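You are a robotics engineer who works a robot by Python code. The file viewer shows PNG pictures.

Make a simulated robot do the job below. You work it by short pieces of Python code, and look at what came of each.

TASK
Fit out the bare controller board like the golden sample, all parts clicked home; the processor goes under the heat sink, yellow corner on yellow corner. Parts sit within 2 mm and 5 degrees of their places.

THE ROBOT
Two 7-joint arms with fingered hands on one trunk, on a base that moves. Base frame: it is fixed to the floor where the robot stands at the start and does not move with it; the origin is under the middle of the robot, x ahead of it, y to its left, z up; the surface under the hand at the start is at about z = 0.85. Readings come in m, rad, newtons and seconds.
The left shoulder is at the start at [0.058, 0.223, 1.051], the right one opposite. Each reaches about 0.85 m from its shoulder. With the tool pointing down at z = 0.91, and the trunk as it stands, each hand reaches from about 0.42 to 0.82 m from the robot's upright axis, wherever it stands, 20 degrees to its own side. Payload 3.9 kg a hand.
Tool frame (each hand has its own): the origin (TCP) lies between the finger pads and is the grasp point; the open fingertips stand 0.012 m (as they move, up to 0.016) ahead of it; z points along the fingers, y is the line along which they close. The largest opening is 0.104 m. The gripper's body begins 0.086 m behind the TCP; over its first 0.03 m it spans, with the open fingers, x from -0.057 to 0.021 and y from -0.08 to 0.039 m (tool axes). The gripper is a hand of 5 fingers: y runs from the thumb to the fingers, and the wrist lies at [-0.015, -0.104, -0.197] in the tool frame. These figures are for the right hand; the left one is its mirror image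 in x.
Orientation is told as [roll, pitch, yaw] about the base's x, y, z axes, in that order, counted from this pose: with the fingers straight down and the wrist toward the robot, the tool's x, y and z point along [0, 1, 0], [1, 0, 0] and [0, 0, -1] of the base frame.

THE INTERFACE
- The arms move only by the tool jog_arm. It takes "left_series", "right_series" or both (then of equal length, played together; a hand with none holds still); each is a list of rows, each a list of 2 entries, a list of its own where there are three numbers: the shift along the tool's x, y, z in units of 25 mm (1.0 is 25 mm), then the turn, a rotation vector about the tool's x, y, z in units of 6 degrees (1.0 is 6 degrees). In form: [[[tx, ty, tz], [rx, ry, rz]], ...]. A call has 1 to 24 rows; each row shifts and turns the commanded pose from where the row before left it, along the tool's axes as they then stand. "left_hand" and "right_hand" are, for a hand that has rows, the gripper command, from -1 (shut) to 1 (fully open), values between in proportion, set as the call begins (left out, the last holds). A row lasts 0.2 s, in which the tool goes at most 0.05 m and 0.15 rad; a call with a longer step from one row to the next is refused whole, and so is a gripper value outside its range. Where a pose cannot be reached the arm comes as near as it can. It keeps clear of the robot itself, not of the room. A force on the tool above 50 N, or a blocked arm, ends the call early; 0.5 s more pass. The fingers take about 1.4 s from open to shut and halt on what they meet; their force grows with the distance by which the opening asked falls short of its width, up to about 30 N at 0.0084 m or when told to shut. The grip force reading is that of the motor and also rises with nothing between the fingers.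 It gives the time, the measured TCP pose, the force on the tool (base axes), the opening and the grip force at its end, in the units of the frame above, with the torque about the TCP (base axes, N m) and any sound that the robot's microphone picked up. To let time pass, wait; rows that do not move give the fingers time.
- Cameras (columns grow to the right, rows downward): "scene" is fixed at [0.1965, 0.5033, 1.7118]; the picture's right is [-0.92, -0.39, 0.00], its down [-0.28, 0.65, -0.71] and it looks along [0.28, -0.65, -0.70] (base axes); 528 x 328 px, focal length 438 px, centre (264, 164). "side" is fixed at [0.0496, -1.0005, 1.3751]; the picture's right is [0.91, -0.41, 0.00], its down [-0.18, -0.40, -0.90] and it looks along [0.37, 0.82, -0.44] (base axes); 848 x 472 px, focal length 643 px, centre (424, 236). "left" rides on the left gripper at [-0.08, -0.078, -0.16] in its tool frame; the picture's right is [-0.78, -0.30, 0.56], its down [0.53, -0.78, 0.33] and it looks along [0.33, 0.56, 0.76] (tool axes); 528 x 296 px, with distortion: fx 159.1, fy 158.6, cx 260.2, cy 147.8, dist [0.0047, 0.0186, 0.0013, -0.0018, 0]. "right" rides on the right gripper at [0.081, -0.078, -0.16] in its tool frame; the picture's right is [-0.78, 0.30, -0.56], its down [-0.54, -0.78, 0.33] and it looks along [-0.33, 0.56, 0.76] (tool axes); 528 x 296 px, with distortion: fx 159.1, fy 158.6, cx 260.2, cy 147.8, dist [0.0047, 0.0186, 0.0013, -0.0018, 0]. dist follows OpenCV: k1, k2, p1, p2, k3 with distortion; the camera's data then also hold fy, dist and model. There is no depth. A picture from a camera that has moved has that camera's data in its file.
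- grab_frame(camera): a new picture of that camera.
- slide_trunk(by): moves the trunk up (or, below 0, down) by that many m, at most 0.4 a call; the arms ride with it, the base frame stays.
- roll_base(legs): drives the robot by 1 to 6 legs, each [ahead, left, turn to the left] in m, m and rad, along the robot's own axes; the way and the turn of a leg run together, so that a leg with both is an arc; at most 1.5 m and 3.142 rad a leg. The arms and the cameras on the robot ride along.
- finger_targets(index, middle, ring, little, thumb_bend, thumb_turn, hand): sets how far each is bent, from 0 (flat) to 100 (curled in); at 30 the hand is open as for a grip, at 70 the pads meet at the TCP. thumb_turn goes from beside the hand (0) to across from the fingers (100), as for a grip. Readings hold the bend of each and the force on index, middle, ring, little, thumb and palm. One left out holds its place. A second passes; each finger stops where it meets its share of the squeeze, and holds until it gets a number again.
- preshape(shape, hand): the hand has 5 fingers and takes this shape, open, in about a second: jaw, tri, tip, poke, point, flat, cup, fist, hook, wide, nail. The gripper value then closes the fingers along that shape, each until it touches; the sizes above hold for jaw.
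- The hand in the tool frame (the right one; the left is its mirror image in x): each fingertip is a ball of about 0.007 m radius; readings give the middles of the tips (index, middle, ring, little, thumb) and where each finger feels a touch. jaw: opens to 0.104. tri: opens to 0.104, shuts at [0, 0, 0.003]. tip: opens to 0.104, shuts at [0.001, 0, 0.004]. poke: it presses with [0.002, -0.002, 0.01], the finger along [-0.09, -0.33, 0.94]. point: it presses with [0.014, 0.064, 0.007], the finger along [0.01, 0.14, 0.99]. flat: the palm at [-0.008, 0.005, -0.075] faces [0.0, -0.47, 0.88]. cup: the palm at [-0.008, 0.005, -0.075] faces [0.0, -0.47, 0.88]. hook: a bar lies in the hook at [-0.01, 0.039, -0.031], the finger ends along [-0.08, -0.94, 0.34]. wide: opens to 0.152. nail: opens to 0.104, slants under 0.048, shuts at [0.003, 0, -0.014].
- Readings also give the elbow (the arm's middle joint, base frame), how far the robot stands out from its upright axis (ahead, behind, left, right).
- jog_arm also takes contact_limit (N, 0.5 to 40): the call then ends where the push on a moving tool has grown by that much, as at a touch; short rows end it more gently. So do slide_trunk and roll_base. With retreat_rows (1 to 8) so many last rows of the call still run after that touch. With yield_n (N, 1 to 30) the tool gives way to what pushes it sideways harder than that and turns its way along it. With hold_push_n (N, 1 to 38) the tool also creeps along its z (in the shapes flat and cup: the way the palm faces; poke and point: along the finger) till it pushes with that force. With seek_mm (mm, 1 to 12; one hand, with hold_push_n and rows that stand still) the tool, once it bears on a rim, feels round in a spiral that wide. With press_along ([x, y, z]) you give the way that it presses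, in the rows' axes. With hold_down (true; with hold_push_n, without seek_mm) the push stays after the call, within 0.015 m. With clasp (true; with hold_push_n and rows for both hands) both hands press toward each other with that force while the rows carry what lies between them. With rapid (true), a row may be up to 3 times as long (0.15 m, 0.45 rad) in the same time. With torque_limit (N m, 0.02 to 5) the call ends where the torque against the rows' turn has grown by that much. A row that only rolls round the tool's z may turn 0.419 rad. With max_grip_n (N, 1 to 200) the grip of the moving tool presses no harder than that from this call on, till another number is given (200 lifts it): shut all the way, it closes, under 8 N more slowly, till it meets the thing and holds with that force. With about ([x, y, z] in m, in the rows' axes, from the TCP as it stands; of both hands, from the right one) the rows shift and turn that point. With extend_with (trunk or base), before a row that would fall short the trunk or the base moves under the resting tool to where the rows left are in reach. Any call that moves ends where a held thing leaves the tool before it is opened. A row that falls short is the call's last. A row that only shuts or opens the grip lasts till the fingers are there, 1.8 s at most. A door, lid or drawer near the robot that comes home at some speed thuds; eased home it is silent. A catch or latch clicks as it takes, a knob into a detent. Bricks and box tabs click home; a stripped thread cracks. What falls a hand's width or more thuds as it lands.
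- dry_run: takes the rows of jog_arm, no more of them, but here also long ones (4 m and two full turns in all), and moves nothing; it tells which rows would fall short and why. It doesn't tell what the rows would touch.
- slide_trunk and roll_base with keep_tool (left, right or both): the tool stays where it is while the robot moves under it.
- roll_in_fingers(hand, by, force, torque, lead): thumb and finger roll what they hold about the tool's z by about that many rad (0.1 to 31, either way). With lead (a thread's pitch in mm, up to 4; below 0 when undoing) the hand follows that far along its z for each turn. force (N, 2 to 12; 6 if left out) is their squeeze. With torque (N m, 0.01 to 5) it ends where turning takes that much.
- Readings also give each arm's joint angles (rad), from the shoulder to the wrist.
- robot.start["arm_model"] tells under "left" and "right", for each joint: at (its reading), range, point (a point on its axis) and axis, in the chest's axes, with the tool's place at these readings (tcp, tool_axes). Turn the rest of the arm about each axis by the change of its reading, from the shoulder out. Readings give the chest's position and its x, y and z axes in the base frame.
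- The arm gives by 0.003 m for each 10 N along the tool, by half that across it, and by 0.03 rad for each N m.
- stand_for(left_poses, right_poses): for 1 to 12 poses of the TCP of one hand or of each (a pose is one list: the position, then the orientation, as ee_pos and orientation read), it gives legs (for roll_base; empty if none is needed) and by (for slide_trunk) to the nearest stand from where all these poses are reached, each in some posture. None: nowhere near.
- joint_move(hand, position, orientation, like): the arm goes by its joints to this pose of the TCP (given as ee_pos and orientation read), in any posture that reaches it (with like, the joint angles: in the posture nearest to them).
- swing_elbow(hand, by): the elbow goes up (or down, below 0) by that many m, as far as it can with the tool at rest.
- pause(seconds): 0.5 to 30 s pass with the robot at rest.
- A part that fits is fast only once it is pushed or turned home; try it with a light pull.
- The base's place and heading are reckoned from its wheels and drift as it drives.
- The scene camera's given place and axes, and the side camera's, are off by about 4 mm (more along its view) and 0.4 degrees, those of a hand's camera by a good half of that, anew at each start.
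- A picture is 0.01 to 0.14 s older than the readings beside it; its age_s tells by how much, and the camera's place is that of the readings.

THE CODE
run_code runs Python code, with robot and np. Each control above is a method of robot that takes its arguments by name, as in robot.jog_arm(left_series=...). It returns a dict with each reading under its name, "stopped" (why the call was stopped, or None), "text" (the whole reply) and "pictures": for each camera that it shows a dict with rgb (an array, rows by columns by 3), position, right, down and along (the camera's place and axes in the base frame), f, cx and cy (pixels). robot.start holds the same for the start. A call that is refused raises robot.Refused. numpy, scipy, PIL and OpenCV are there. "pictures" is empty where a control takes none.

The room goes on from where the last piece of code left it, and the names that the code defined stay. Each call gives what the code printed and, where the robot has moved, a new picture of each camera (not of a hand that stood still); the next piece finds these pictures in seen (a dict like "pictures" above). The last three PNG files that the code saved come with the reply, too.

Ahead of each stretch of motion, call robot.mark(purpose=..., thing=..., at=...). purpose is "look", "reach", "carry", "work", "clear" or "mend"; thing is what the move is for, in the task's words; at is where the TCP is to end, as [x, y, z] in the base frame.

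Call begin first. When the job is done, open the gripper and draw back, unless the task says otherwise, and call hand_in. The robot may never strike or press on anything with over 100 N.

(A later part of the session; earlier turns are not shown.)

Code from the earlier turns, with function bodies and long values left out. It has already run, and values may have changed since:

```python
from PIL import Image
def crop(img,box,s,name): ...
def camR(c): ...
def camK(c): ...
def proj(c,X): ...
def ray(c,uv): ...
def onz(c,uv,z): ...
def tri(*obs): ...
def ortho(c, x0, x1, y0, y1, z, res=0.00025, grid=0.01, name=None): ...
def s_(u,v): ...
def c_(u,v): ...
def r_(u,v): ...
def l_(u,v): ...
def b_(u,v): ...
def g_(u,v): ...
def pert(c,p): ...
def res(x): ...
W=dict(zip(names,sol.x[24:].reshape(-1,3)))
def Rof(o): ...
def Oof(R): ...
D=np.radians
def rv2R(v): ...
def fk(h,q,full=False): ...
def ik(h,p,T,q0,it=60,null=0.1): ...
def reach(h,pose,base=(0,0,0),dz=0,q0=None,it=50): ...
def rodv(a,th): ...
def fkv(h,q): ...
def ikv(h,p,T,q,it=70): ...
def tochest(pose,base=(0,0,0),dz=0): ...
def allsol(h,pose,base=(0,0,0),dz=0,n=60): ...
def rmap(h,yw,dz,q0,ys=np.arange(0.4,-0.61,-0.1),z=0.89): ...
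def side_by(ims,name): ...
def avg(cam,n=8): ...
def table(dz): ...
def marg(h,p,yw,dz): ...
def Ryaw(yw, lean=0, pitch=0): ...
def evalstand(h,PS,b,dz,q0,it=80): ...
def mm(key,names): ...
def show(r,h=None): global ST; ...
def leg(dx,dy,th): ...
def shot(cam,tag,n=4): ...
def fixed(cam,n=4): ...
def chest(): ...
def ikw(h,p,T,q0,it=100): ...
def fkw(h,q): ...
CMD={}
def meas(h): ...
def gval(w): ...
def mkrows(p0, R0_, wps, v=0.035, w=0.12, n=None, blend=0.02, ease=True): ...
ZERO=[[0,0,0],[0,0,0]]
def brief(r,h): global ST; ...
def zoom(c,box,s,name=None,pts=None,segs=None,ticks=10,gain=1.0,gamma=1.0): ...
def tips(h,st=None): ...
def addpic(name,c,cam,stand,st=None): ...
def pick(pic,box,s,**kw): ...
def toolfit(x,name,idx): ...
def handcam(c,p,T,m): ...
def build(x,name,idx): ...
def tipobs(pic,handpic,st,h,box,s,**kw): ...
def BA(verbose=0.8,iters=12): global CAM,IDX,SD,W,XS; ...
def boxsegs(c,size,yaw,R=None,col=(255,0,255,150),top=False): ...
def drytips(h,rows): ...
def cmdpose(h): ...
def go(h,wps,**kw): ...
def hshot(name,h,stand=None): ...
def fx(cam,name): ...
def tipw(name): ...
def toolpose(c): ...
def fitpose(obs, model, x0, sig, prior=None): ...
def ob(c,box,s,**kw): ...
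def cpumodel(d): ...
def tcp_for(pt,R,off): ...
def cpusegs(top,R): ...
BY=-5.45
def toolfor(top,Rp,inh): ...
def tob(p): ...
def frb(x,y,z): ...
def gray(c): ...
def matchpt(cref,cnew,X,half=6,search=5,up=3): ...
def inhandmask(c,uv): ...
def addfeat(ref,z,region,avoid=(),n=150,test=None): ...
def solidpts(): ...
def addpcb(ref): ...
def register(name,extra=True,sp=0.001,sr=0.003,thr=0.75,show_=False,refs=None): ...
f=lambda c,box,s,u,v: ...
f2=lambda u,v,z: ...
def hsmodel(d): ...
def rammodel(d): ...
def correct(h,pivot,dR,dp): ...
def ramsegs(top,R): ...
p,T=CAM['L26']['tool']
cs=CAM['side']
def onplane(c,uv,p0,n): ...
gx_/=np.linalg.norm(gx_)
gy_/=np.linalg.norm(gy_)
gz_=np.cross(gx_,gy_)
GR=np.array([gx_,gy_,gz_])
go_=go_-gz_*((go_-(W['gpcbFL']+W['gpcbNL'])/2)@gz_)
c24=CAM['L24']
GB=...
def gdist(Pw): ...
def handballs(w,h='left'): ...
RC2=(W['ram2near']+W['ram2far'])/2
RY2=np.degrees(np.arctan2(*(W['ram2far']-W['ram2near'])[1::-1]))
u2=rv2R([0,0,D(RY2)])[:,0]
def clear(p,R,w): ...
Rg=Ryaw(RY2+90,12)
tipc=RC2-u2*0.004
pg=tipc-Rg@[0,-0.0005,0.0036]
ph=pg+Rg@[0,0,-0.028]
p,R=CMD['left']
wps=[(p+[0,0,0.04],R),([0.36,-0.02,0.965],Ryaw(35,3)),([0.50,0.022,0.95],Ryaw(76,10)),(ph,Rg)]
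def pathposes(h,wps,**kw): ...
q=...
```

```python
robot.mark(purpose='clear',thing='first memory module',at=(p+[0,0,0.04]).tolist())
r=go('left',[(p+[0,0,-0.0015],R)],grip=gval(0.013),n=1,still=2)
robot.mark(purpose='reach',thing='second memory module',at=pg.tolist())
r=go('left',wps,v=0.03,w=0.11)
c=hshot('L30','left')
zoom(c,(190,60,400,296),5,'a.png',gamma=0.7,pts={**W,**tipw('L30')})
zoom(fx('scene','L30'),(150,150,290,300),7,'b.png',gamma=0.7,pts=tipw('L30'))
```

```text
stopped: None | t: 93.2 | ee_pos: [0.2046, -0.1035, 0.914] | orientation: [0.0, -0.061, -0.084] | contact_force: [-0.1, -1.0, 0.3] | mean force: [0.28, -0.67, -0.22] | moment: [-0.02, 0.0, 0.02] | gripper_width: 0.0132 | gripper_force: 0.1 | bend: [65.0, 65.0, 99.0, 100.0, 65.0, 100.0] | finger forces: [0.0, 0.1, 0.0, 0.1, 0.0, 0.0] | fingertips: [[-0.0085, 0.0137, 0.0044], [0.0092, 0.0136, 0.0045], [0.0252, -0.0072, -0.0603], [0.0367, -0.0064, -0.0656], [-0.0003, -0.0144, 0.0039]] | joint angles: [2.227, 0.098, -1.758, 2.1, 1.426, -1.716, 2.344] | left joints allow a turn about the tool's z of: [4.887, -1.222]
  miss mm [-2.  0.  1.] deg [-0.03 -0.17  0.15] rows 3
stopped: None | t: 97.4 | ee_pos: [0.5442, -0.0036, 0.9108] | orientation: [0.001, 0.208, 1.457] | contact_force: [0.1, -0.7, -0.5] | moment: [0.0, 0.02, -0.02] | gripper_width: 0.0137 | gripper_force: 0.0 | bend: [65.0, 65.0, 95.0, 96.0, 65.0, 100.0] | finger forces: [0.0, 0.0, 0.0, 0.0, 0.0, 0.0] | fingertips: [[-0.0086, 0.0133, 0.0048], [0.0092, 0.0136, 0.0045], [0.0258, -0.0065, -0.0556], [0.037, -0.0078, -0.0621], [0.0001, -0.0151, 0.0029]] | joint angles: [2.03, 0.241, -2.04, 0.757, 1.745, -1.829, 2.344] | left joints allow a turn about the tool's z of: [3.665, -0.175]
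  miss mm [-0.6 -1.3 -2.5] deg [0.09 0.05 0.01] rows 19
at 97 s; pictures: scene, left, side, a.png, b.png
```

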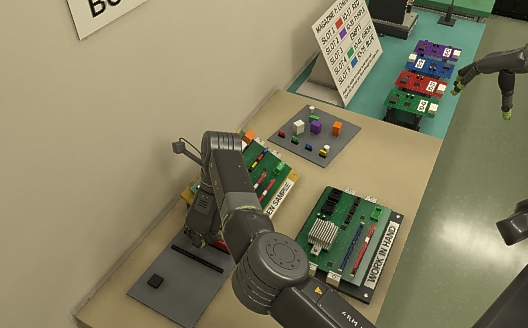

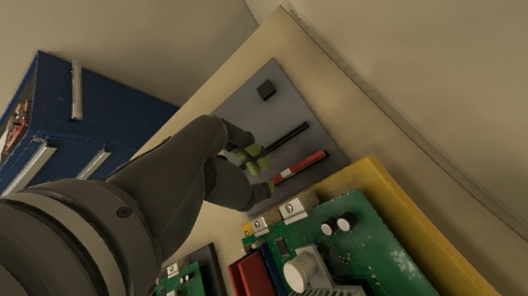

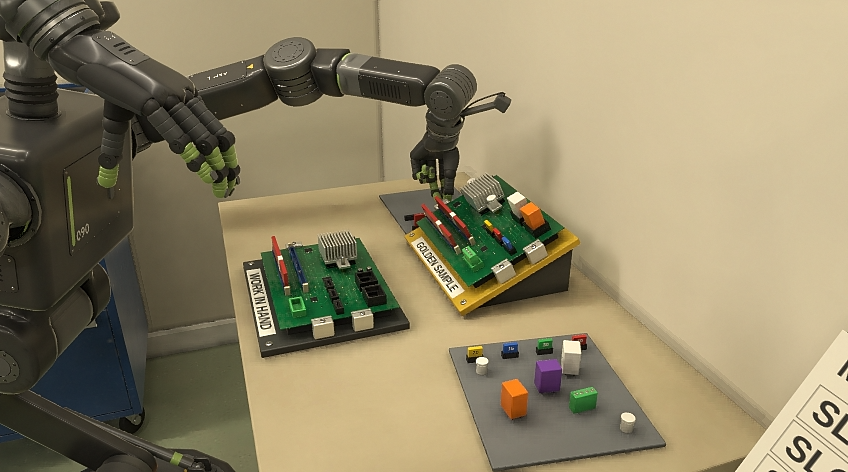

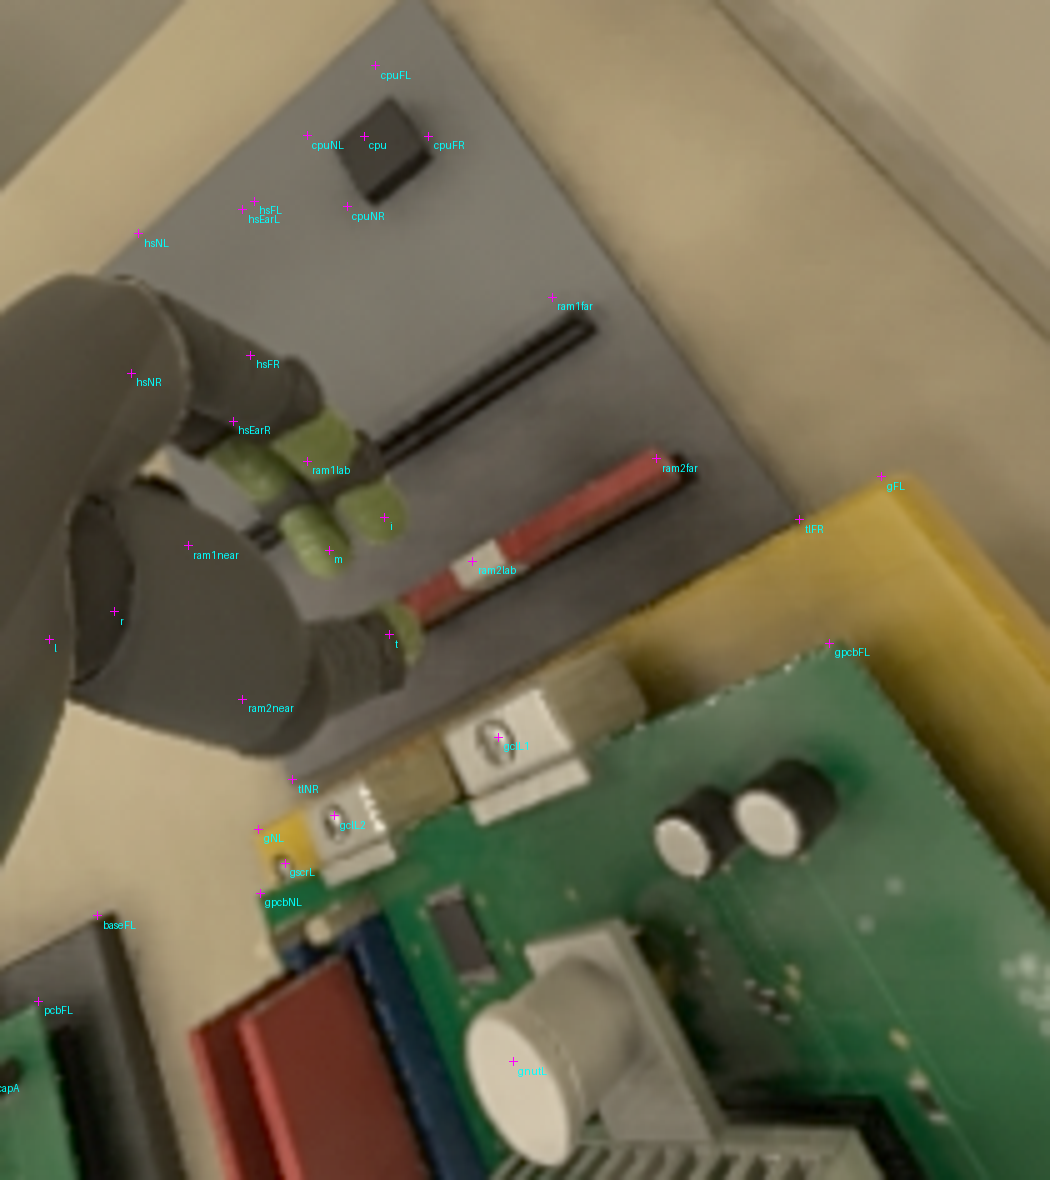

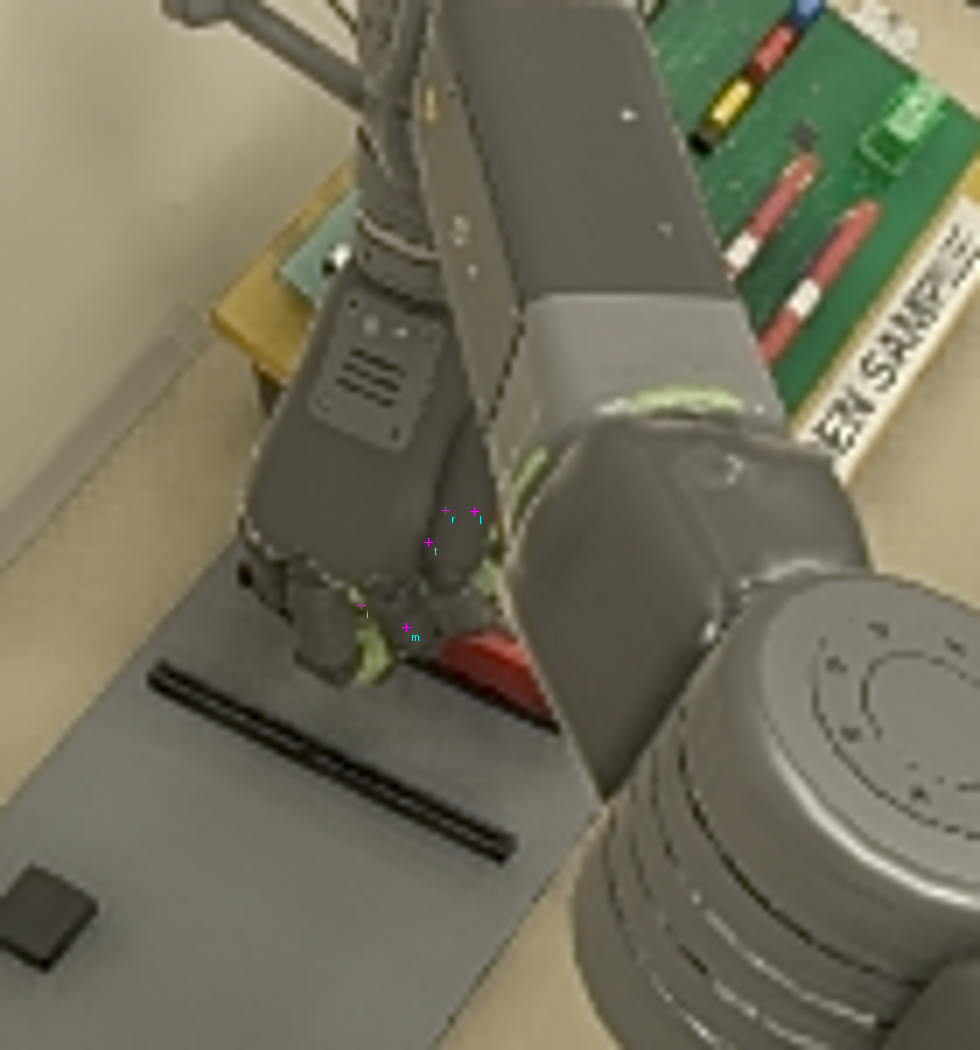

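```python
pick('L30',(190,60),5,ram2lab=(477,563),ram2far=(660,455),gclL1=(495,742),gclL2=(334,822),gnutL=(520,1085),baseFL=(100,912))
BA(1.0); SOCK=(W['studL']+W['studR'])/2
RC2=(W['ram2near']+W['ram2far'])/2; RY2=np.degrees(np.arctan2(*(W['ram2far']-W['ram2near'])[1::-1])); u2=rv2R([0,0,D(RY2)])[:,0]; print(RC2,RY2,W['ram2lab'])
act=CAM['L30']['tool'][0]-CMD['left'][0]; print('actual-cmd',act)
Rg=Ryaw(RY2+90,12); tipc=RC2-u2*0.004; tipc[2]=0.8815; pg=tipc-Rg@[0,-0.0007,0.0038]-act*0.7
n2=np.array([-u2[1],u2[0],0]); print(pg,clear(pg+act*0.7,Rg,0.013))
r=go('left',[(pg+n2*0.0008+[0,0,0.014],Rg),(pg,Rg)],v=0.004,blend=0.004,contact_limit=3)
if not r['stopped']:
    r=robot.jog_arm(left_series=[ZERO],left_hand=-1,max_grip_n=5); brief(r,'left')
c=hshot('L31','left')
zoom(c,(215,110,345,240),9,'a.png',gamma=0.7,pts=W)
```

```text
side [-13.2  -1.2  -1.6   3.6  -0.1 -10. ] +- [1.5 1.6 1.1 1.4 1.5 1.3]
scene [ -0.8   2.8   6.8  -5.7  -2.2 -14. ] +- [1.9 1.4 1.5 1.6 1.9 1.4]
left [ 0.  -1.6  0.7  2.3  2.4 -0.7] +- [0.4 0.3 0.4 1.1 1.2 1.4]
right [ 0.4  0.4  0.  -2.9 -2.5 -0.2] +- [1.8 1.8 2.5 3.6 3.6 5. ]
st0 [ -2.4   1.7 -12.3] +- [0.7 0.8 1.3]
L1 [ 0.5 -1.2  0.2 -0.7 -0.7 -0. ]
L2 [-0.1  0.4 -0.2  0.5  0.1  0.2]
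L3 [ 0.2  0.2  0.7  0.1 -0.1  0. ]
L4 [-0.3  0.4  0.3  0.1  0.1 -0.4]
L9 [ 0.1 -0.2  0.1  0.  -0.1 -0. ]
L16 [ 0.5 -0.4 -0.  -1.1  0.   0. ]
L20 [-0.5  0.1 -0.3  0.1  0.  -0.2]
L24 [-0.1  0.2  0.4 -0.1 -0.1 -0.2]
L26 [ 0.4 -0.2  0.7 -0.4 -0.2  0.2]
L30 [-0.4  0.8 -1.1 -0.3  0.6  0.3]
  off baseFL L30 [-0.1  1.2]
  off gnutL left [1.1 0.4]
  off gclL1 right [-0.8 -1.3]
  off cpuFL L3 [-1.1  0.2]
  off r1NL L16 [-1.6 -1. ]
tips [[0.9, 0.0], [-0.2, 0.8], [-1.0, 1.0], [0.2, 0.1], [-0.2, 0.1], [-0.5, -0.1], [0.4, -0.5], [0.8, 0.0], [-0.1, 0.5], [0.1, 0.4], [-0.5, 0.1], [-0.6, 0.2]]
rms px 0.2763234992146991
[ 0.5483 -0.0097  0.8893] -6.307907979873829 [ 0.5638 -0.0111  0.8905]
actual-cmd [-0.0006  0.0002 -0.0022]
[ 0.5449 -0.008   0.8866] (np.float64(2.8), array([  0., -26., -21.]))
stopped: None | t: 99.7 | ee_pos: [0.5467, -0.0087, 0.8863] | orientation: [0.0, 0.208, 1.455] | contact_force: [-0.1, 0.2, 1.6] | moment: [0.01, 0.02, 0.03] | gripper_width: 0.0137 | gripper_force: 0.1 | bend: [65.0, 65.0, 95.0, 96.0, 65.0, 100.0] | finger forces: [0.0, 0.0, 0.1, 0.1, 0.0, 0.1] | fingertips: [[-0.0086, 0.0133, 0.0048], [0.0092, 0.0136, 0.0045], [0.0258, -0.0065, -0.0556], [0.037, -0.0078, -0.0621], [0.0001, -0.0151, 0.0029]] | joint angles: [1.984, 0.225, -2.058, 0.747, 1.747, -1.784, 2.36] | left joints allow a turn about the tool's z of: [3.665, -0.175]
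  miss mm [ 1.8 -0.7 -0.3] deg [ 0.08 -0.01 -0.33] rows 9
stopped: None | t: 101.1 | ee_pos: [0.5464, -0.0068, 0.8856] | orientation: [0.0, 0.211, 1.456] | contact_force: [-0.5, 0.5, -0.2] | mean force: [0.07, 0.45, 0.1] | moment: [0.0, 0.0, -0.03] | gripper_width: 0.0017 | gripper_force: 5.2 | bend: [69.0, 69.0, 98.0, 99.0, 69.0, 100.0] | finger forces: [2.4, 2.9, 0.0, 0.1, 4.5, 0.0] | fingertips: [[-0.0088, 0.0074, 0.0047], [0.0092, 0.0079, 0.0041], [0.0249, -0.007, -0.0602], [0.0362, -0.0075, -0.0654], [-0.0006, -0.0105, 0.0028]] | touch: [[-0.0082, 0.0031, 0.0044], [0.0094, 0.0029, 0.0046], -, -, [0.0011, -0.0037, 0.0017]] | joint angles: [1.984, 0.227, -2.058, 0.75, 1.747, -1.784, 2.361] | left joints allow a turn about the tool's z of: [3.665, -0.175]
at 101 s; pictures: scene, left, side, a.png
```

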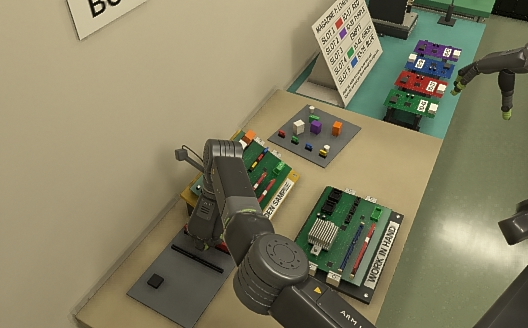

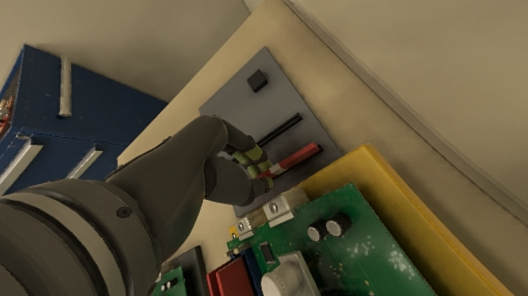

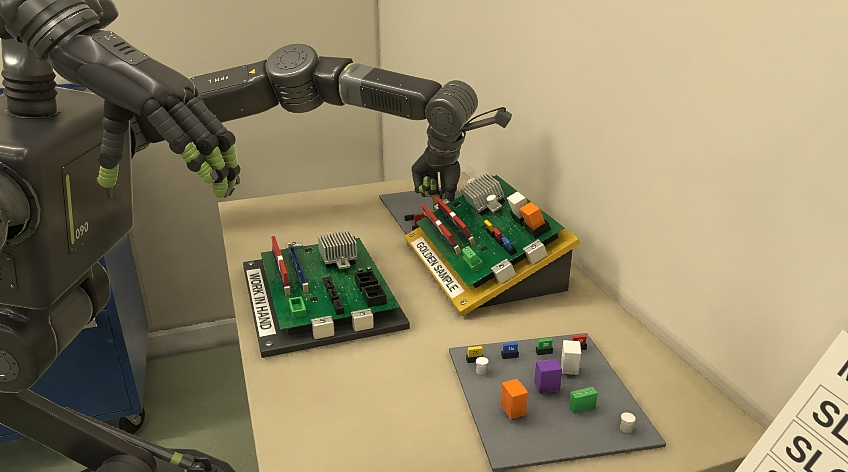

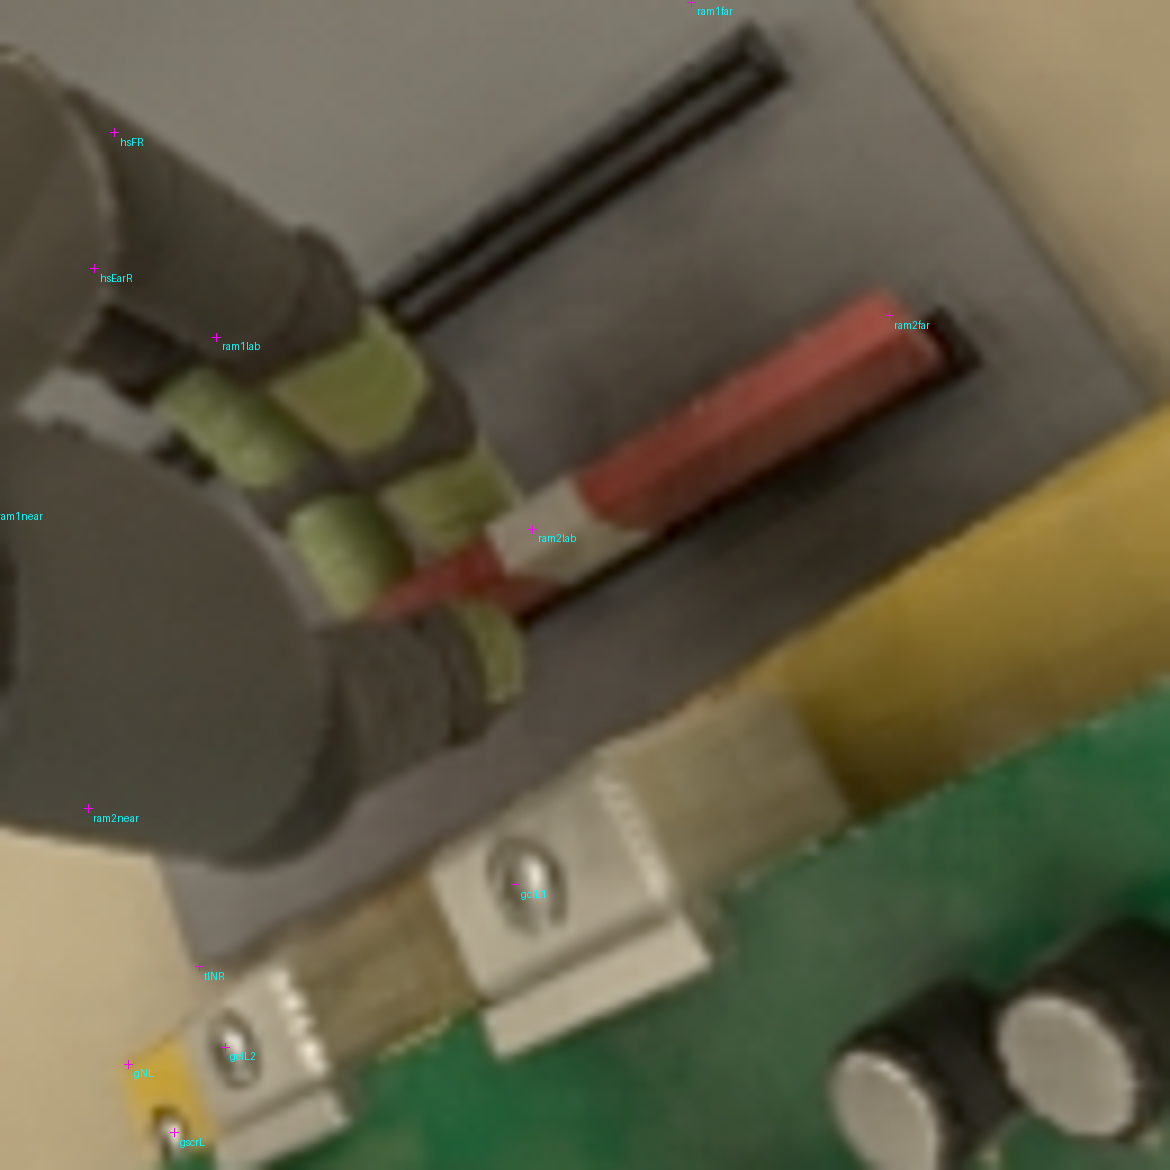

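```python
print(RC2,RY2,u2,n2,Rg,pg)
for k in ['left_ee_pos','left_orientation','left_contact_force','left_gripper_width','left_gripper_force','left_fingertips','left_touch','left_finger forces','left_joint angles']: print(k,ST[k])
s=avg('side',3); sc=avg('scene',3); l=avg('left',3)
Image.fromarray(s['rgb']).save('a.png'); Image.fromarray(sc['rgb']).resize((1056,656),Image.BICUBIC).save('b.png'); Image.fromarray(l['rgb']).resize((1056,592),Image.BICUBIC).save('c.png')
```

```text
[ 0.5483 -0.0097  0.8893] -6.307907979873829 [ 0.9939 -0.1099  0.    ] [0.1099 0.9939 0.    ] [[-0.9939  0.1075 -0.0228]
 [ 0.1099  0.9722 -0.2067]
 [ 0.     -0.2079 -0.9781]] [ 0.5449 -0.008   0.8866]
left_ee_pos [0.5464, -0.0068, 0.8856]
left_orientation [0.0, 0.211, 1.456]
left_contact_force [-0.5, 0.5, -0.2]
left_gripper_width 0.0017
left_gripper_force 5.2
left_fingertips [[-0.0088, 0.0074, 0.0047], [0.0092, 0.0079, 0.0041], [0.0249, -0.007, -0.0602], [0.0362, -0.0075, -0.0654], [-0.0006, -0.0105, 0.0028]]
left_touch [[-0.0082, 0.0031, 0.0044], [0.0094, 0.0029, 0.0046], None, None, [0.0011, -0.0037, 0.0017]]
left_finger forces [2.4, 2.9, 0.0, 0.1, 4.5, 0.0]
left_joint angles [1.984, 0.227, -2.058, 0.75, 1.747, -1.784, 2.361]
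at 101 s; pictures: a.png, b.png, c.png
```

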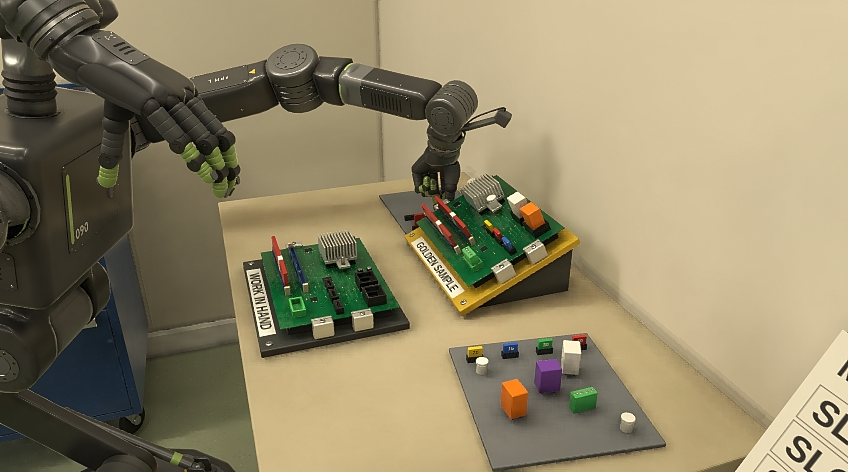

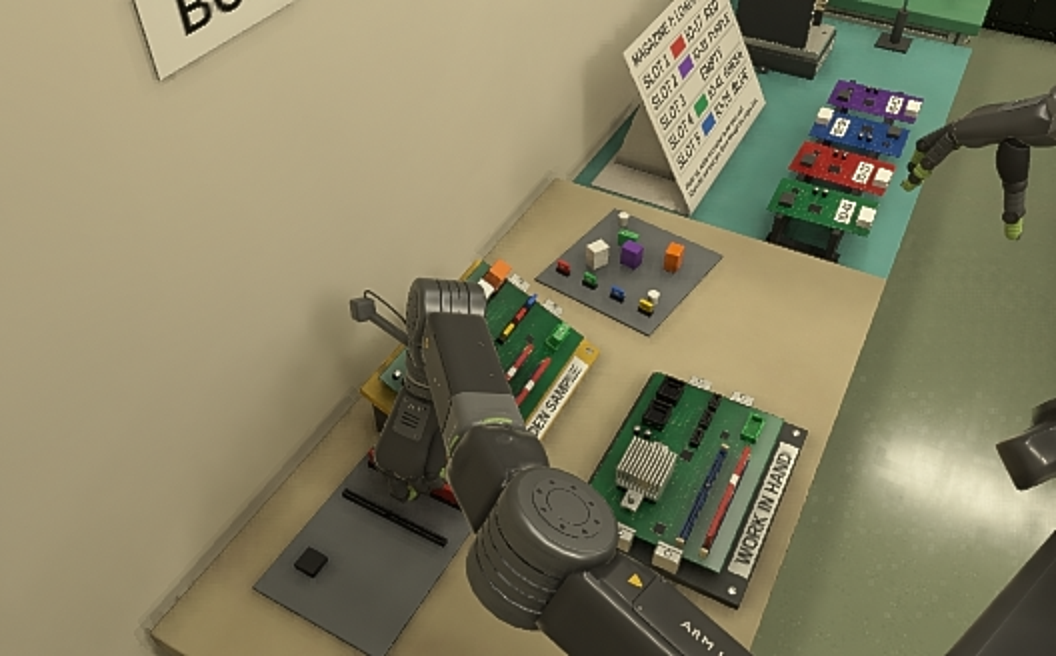

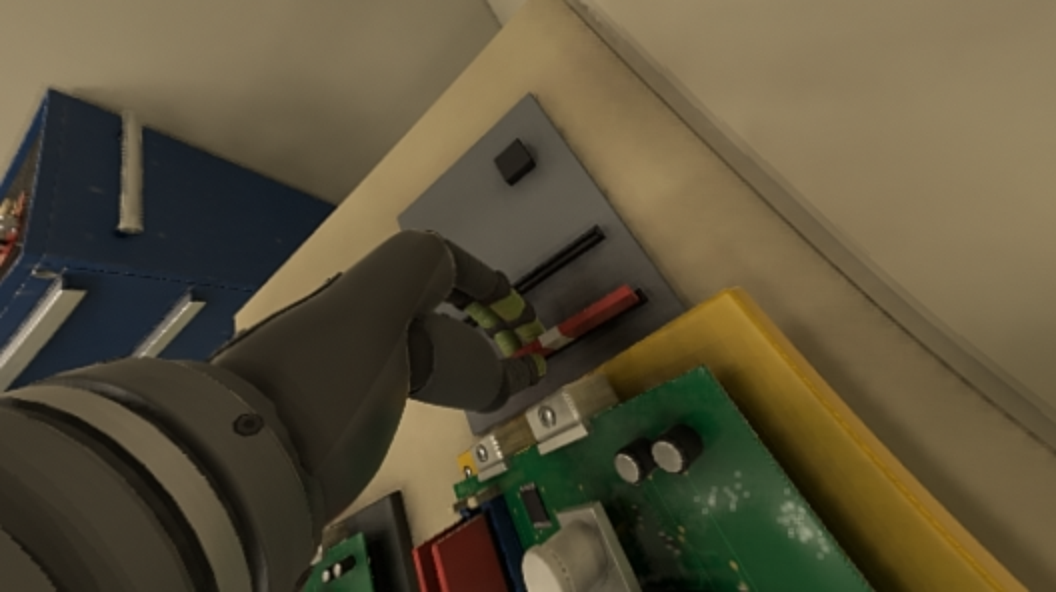

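```python
p0,Rq=CMD['left']
def ramclear(p,R):
    # RAM in tool frame: along tool x, top at tool z=-0.003, leaning by 12 deg
    ctr=Rg.T@(RC2-pg); uu=Rg.T@u2; dn=Rg.T@np.array([0,0,-1.])
    P=np.array([ctr+uu*a+dn*b for a in np.linspace(-0.0665,0.0665,15) for b in (0,0.015,0.031)])
    Pw=p+P@R.T
    return round(gdist(Pw).min()-3.2,1), round(Pw[:,2].min(),4)
for dz in [0,0.005,0.01,0.014,0.02,0.03]:
    print(dz,clear(p0+[0,0,dz],Rq,0.002),ramclear(p0+[0,0,dz],Rq))
BR=frb(-67.3,-11.5,915.2); print(BR)
wps=[(p0+[0,0,0.014],Rq),(np.array([0.535,0.008,0.93]),Ryaw(82,12)),(np.array([0.49,0.022,0.962]),Ryaw(74,12)),(np.array([0.36,-0.02,0.968]),Ryaw(35,12)),(BR+[0,0,0.05],Ryaw(BY,12))]
for p,R in pathposes('left',wps,v=0.03,w=0.12,n=None,blend=0.02,ease=True): print(p,np.round(np.degrees(Oof(R)),1),clear(p,R,0.002),ramclear(p,R))
```

```text
0 (np.float64(6.9), array([  0., -21., -21.])) (np.float64(28.4), np.float64(0.8583))
0.005 (np.float64(7.2), array([  0., -31., -47.])) (np.float64(28.3), np.float64(0.8633))
0.01 (np.float64(8.1), array([  0., -29., -40.])) (np.float64(28.2), np.float64(0.8683))
0.014 (np.float64(8.5), array([  0., -29., -40.])) (np.float64(28.1), np.float64(0.8723))
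0.02 (np.float64(9.4), array([  0., -26., -34.])) (np.float64(28.0), np.float64(0.8783))
0.03 (np.float64(11.2), array([  0., -24., -27.])) (np.float64(27.8), np.float64(0.8883))
[ 0.2335 -0.1059  0.9152]
[ 0.5446 -0.0075  0.8976] [ 0.  12.  83.7] (np.float64(8.7), array([  0., -29., -40.])) (np.float64(28.6), np.float64(0.8692))
[0.539  0.0016 0.9182] [ 0.  12.  82.7] (np.float64(18.8), array([  0., -19., -14.])) (np.float64(35.4), np.float64(0.8898))
[0.5241 0.0114 0.9377] [ 0.  12.  80.1] (np.float64(33.7), array([  0., -13.,  -4.])) (np.float64(40.4), np.float64(0.9094))
[0.5021 0.0182 0.9534] [ 0.  12.  76.2] (np.float64(49.1), array([  0., -10.,   3.])) (np.float64(40.6), np.float64(0.925))
[0.4804 0.0189 0.9624] [-0.  12.  71.1] (np.float64(60.9), array([  0., -10.,   3.])) (np.float64(36.0), np.float64(0.9341))
[0.4592 0.012  0.9634] [ 0.  12.  64.7] (np.float64(62.9), array([  0., -10.,   3.])) (np.float64(18.7), np.float64(0.9351))
[0.4379 0.0052 0.9644] [ 0.  12.  58.4] (np.float64(64.9), array([  0., -10.,   3.])) (np.float64(16.1), np.float64(0.936))
[ 0.4166 -0.0017  0.9654] [ 0. 12. 52.] (np.float64(67.6), array([-9.,  8.,  4.])) (np.float64(12.3), np.float64(0.937))
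[ 0.3953 -0.0086  0.9664] [ 0.  12.  45.6] (np.float64(75.5), array([-9.,  8.,  4.])) (np.float64(19.3), np.float64(0.938))
[ 0.3741 -0.0155  0.9674] [ 0.  12.  39.2] (np.float64(86.8), array([-9., 20., -8.])) (np.float64(45.0), np.float64(0.939))
[ 0.3532 -0.0246  0.9678] [ 0.  12.  32.8] (np.float64(97.0), array([ -9.,  29., -22.])) (np.float64(70.7), np.float64(0.9395))
[ 0.3333 -0.0381  0.9674] [ 0.  12.  26.5] (np.float64(105.0), array([ -9.,  34., -32.])) (np.float64(95.5), np.float64(0.939))
[ 0.3133 -0.0517  0.967 ] [ 0.  12.  20.1] (np.float64(117.5), array([ -9.,  34., -32.])) (np.float64(120.9), np.float64(0.9386))
[ 0.2933 -0.0652  0.9665] [ 0.  12.  13.7] (np.float64(133.3), array([ -9.,  34., -32.])) (np.float64(146.2), np.float64(0.9382))
[ 0.2734 -0.0788  0.9661] [ 0.  12.   7.3] (np.float64(150.0), array([ -9.,  34., -32.])) (np.float64(169.1), np.float64(0.9377))
[ 0.2534 -0.0923  0.9656] [ 0.  12.   0.9] (np.float64(167.5), array([ -9.,  34., -32.])) (np.float64(192.9), np.float64(0.9373))
[ 0.2394 -0.1018  0.9653] [-0.  12.  -3.5] (np.float64(180.1), array([ -9.,  34., -32.])) (np.float64(210.0), np.float64(0.937))
[ 0.2335 -0.1059  0.9652] [ 0.  12.  -5.5] (np.float64(185.7), array([ -9.,  34., -32.])) (np.float64(217.3), np.float64(0.9368))
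at 101 s; pictures: none, as the robot has not moved
```

```python
robot.mark(purpose='carry',thing='second RAM module',at=(BR+[0,0,0.015]).tolist())
r=go('left',[(p0+[0,0,0.015],Rq)],v=0.005,contact_limit=6)
r=go('left',[(p0+[0,0.003,0.024],Rq)],v=0.005,grip=-1,max_grip_n=15,still=1)
c=hshot('L32','left')
zoom(c,(200,100,360,220),6,'a.png')
```

```text
stopped: None | t: 102.6 | ee_pos: [0.5467, -0.0096, 0.9] | orientation: [0.0, 0.211, 1.456] | contact_force: [-0.6, 0.9, 0.0] | moment: [-0.04, 0.02, 0.01] | gripper_width: 0.0003 | gripper_force: 5.3 | bend: [68.0, 69.0, 100.0, 100.0, 70.0, 100.0] | finger forces: [2.1, 2.7, 0.0, 0.0, 4.9, 0.0] | fingertips: [[-0.0094, 0.008, 0.0049], [0.0092, 0.0079, 0.0041], [0.0253, -0.0055, -0.0632], [0.0376, -0.0057, -0.0701], [-0.0002, -0.0091, 0.0027]] | touch: [[-0.0089, 0.0039, 0.0046], [0.0092, 0.0029, 0.0051], -, -, [0.0, -0.0031, 0.0024]] | joint angles: [2.0, 0.22, -2.047, 0.731, 1.745, -1.808, 2.344] | left joints allow a turn about the tool's z of: [3.665, -0.175]
  miss mm [ 1.8 -1.6 -1.6] deg [-0.09  0.01 -0.27] rows 6
stopped: None | t: 103.7 | ee_pos: [0.5461, -0.0051, 0.9099] | orientation: [0.001, 0.211, 1.456] | contact_force: [-0.3, -0.4, -0.1] | moment: [-0.03, -0.02, -0.01] | gripper_width: 0.0003 | gripper_force: 15.6 | bend: [70.0, 69.0, 100.0, 100.0, 70.0, 100.0] | finger forces: [6.8, 8.6, 0.1, 0.1, 15.4, 0.0] | fingertips: [[-0.0105, 0.0072, 0.0047], [0.0063, 0.0084, 0.0042], [0.0253, -0.0041, -0.0655], [0.0376, -0.0057, -0.0701], [-0.0005, -0.0078, 0.0024]] | touch: [[-0.009, 0.0027, 0.0042], [0.0073, 0.0031, 0.0042], -, -, [-0.0002, -0.0035, 0.003]] | joint angles: [2.016, 0.229, -2.042, 0.742, 1.744, -1.822, 2.34] | left joints allow a turn about the tool's z of: [3.665, -0.175]
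  miss mm [ 1.2 -0.1 -0.7] deg [-0.08  0.07 -0.28] rows 5
at 104 s; pictures: scene, left, side, a.png
```

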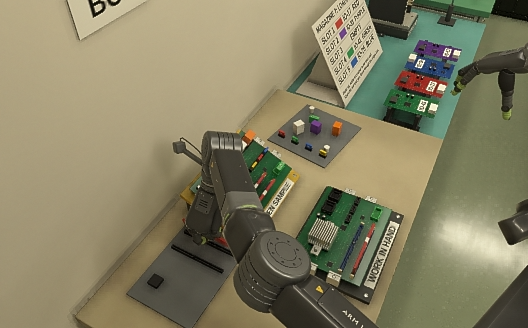

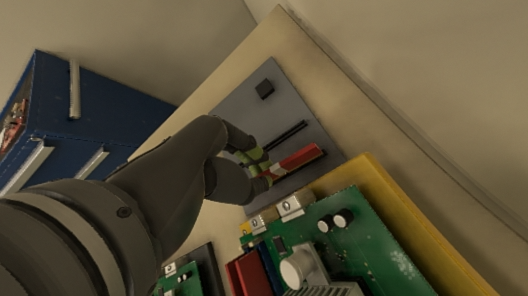

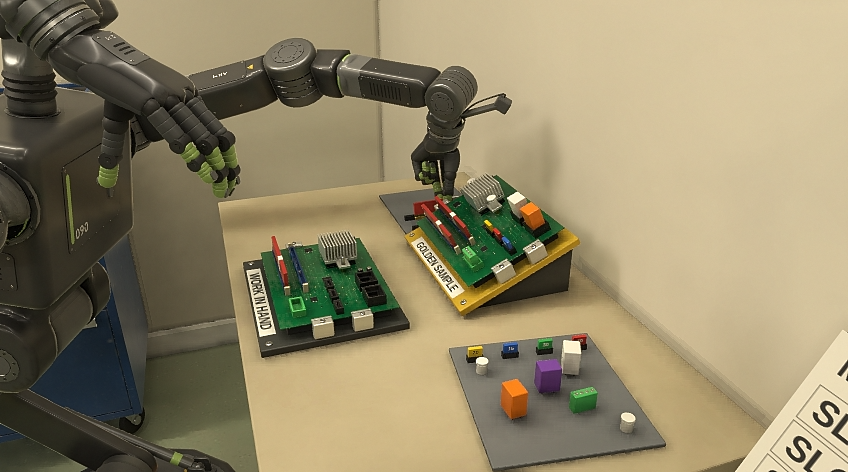

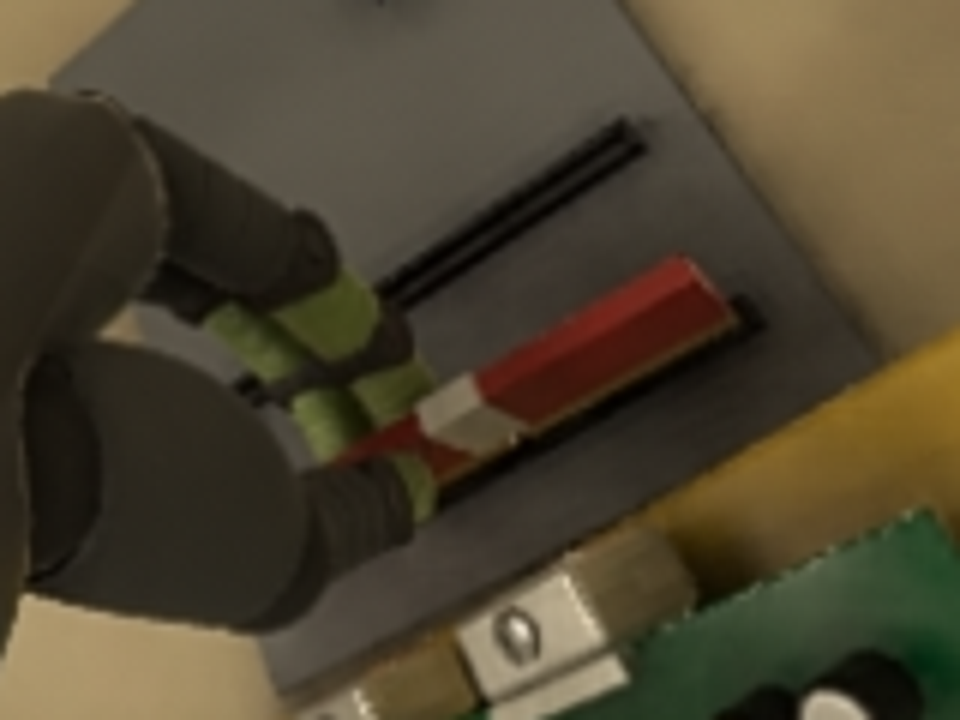

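```python
def ramclear(p,R):
    ctr=np.array([-0.004,0,-0.003]); uu=np.array([1.,0,0]); dn=np.array([0,-np.sin(D(4)),np.cos(D(4))])
    P=np.array([ctr+uu*a+dn*b for a in np.linspace(-0.0665,0.0665,15) for b in (0,0.015,0.031)])
    Pw=p+P@R.T
    return round(gdist(Pw).min()-3.2,1), round(Pw[:,2].min(),4)
Rd=Ryaw(BY,-2)
pH=frb(-67.3,-11.5+4,932)
wps=[(np.array([0.53,0.014,0.94]),Ryaw(81,10)),(np.array([0.48,0.03,0.966]),Ryaw(74,8)),(np.array([0.38,0.005,0.97]),Ryaw(47,4)),(pH+[0.02,0.008,0.034],Ryaw(BY+4,-2)),(pH+[0,0,0.02],Rd),(pH,Rd)]
for p,R in pathposes('left',wps,v=0.035,w=0.13,n=None,blend=0.02,ease=True): print(p,np.round(np.degrees(Oof(R)),1),clear(p,R,0.002)[0],ramclear(p,R),np.round(tob(p)))
go('left',wps,v=0.035,w=0.13,dry=True)
```

```text
[0.5398 0.0016 0.9208] [-0.  11.3 82.8] 19.4 (np.float64(30.9), np.float64(0.8938)) [227. 125. 921.]
[0.5266 0.0144 0.9407] [-0.   9.9 80.6] 37.0 (np.float64(38.9), np.float64(0.9135)) [213. 136. 941.]
[0.4995 0.0238 0.9559] [-0.   8.8 76.7] 55.1 (np.float64(42.1), np.float64(0.9286)) [185. 143. 956.]
[0.4723 0.0279 0.9661] [-0.1  7.7 71.9] 72.2 (np.float64(39.3), np.float64(0.9387)) [158. 144. 966.]
[0.4467 0.0217 0.9673] [-0.2  6.7 65. ] 75.5 (np.float64(27.9), np.float64(0.9396)) [133. 136. 967.]
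[0.4211 0.0153 0.9684] [-0.2  5.6 58.1] 82.3 (np.float64(32.2), np.float64(0.9405)) [108. 127. 968.]
[0.3956 0.0089 0.9694] [-0.1  4.6 51.2] 89.2 (np.float64(26.8), np.float64(0.9416)) [ 83. 118. 969.]
[ 0.373  -0.0006  0.9698] [-0.1  3.7 44.3] 98.1 (np.float64(45.1), np.float64(0.9419)) [ 62. 107. 970.]
[ 0.3549 -0.0147  0.9692] [-0.4  2.8 37.4] 103.9 (np.float64(67.1), np.float64(0.941)) [ 45.  91. 969.]
[ 0.3369 -0.0288  0.9686] [-0.6  2.  30.4] 112.2 (np.float64(89.9), np.float64(0.9402)) [ 28.  75. 969.]
[ 0.3189 -0.0429  0.9681] [-0.6  1.1 23.5] 122.7 (np.float64(113.4), np.float64(0.9395)) [ 12.  59. 968.]
[ 0.3008 -0.0571  0.9675] [-0.6  0.2 16.6] 136.3 (np.float64(137.3), np.float64(0.9389)) [ -5.  44. 968.]
[ 0.2828 -0.0712  0.9669] [-0.5 -0.7  9.7] 151.2 (np.float64(159.9), np.float64(0.9385)) [-22.  28. 967.]
[ 0.2648 -0.0853  0.9663] [-0.2 -1.5  2.7] 167.0 (np.float64(181.6), np.float64(0.9381)) [-38.  12. 966.]
[ 0.2439 -0.0978  0.9588] [-0.  -2.  -3.5] 183.8 (np.float64(203.9), np.float64(0.9308)) [-58.  -2. 959.]
[ 0.2341 -0.1018  0.9417] [ 0.  -2.  -5.5] 188.8 (np.float64(210.4), np.float64(0.9137)) [-67.  -7. 942.]
[ 0.2338 -0.1019  0.932 ] [ 0.  -2.  -5.5] 187.3 (np.float64(208.7), np.float64(0.904)) [-67.  -8. 932.]
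every row is in reach
left fingertips at the last pose, as now bent (base frame): [[0.24, -0.113, 0.928], [0.243, -0.096, 0.928], [0.23, -0.077, 0.997], [0.229, -0.064, 1.002], [0.226, -0.101, 0.929]]
at 104 s; pictures: scene, side
```

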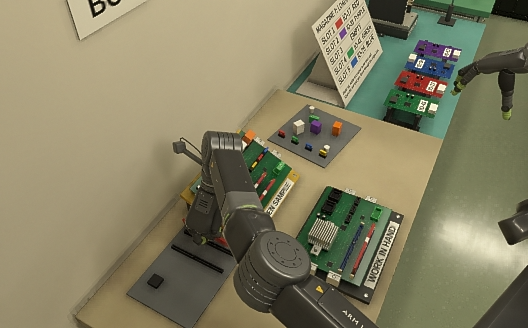

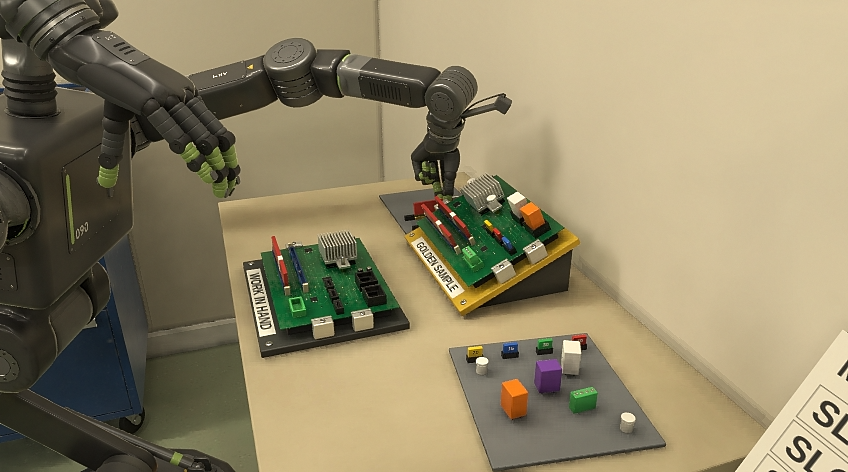

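```python
pH=frb(-67.3,-11.5+3,934)
wps[-1]=(pH,Rd)
robot.mark(purpose='carry',thing='second RAM module',at=pH.tolist())
r=go('left',wps,v=0.035,w=0.13)
c=hshot('L33','left'); c=register('L33')
sd=fx('side','L33'); sc=fx('scene','L33')
top=frb(-67.3,-11.5,915.2)
zoom(c,(190,90,370,225),6,'a.png',gamma=0.8)
zoom(sd,(255,205,345,305),9,'b.png',gamma=0.8)
zoom(sc,(315,200,405,300),9,'c.png',gamma=0.8)
```

```text
stopped: None | t: 107.6 | ee_pos: [0.2332, -0.1019, 0.9331] | orientation: [-0.003, -0.035, -0.091] | contact_force: [-0.2, 0.0, 0.5] | moment: [-0.01, -0.01, -0.03] | gripper_width: 0.0003 | gripper_force: 14.9 | bend: [69.0, 69.0, 100.0, 100.0, 70.0, 100.0] | finger forces: [6.5, 8.6, 0.1, 0.1, 15.1, 0.0] | fingertips: [[-0.008, 0.0077, 0.004], [0.0067, 0.0074, 0.0037], [0.0251, -0.0045, -0.0666], [0.0368, -0.0045, -0.0716], [-0.0005, -0.0078, 0.0024]] | touch: [[-0.0078, 0.0031, 0.0045], [0.0065, 0.0029, 0.0034], -, -, [0.0001, -0.0037, 0.0034]] | joint angles: [2.363, 0.161, -1.847, 2.059, 1.499, -1.56, 2.22] | left joints allow a turn about the tool's z of: [4.712, -1.571]
  miss mm [-0.5  1.  -0.9] deg [-0.17  0.01  0.23] rows 17
registered L33 41 pts, median px 0.2 shift mm [ 1.5  0.  -0.3] mrad [ 0.9  0.5 -1.3] tcp [ 0.235  -0.1024  0.9333] - cmd [ 1.2  0.5 -0.7]
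at 108 s; pictures: scene, left, side, a.png, b.png, c.png
```

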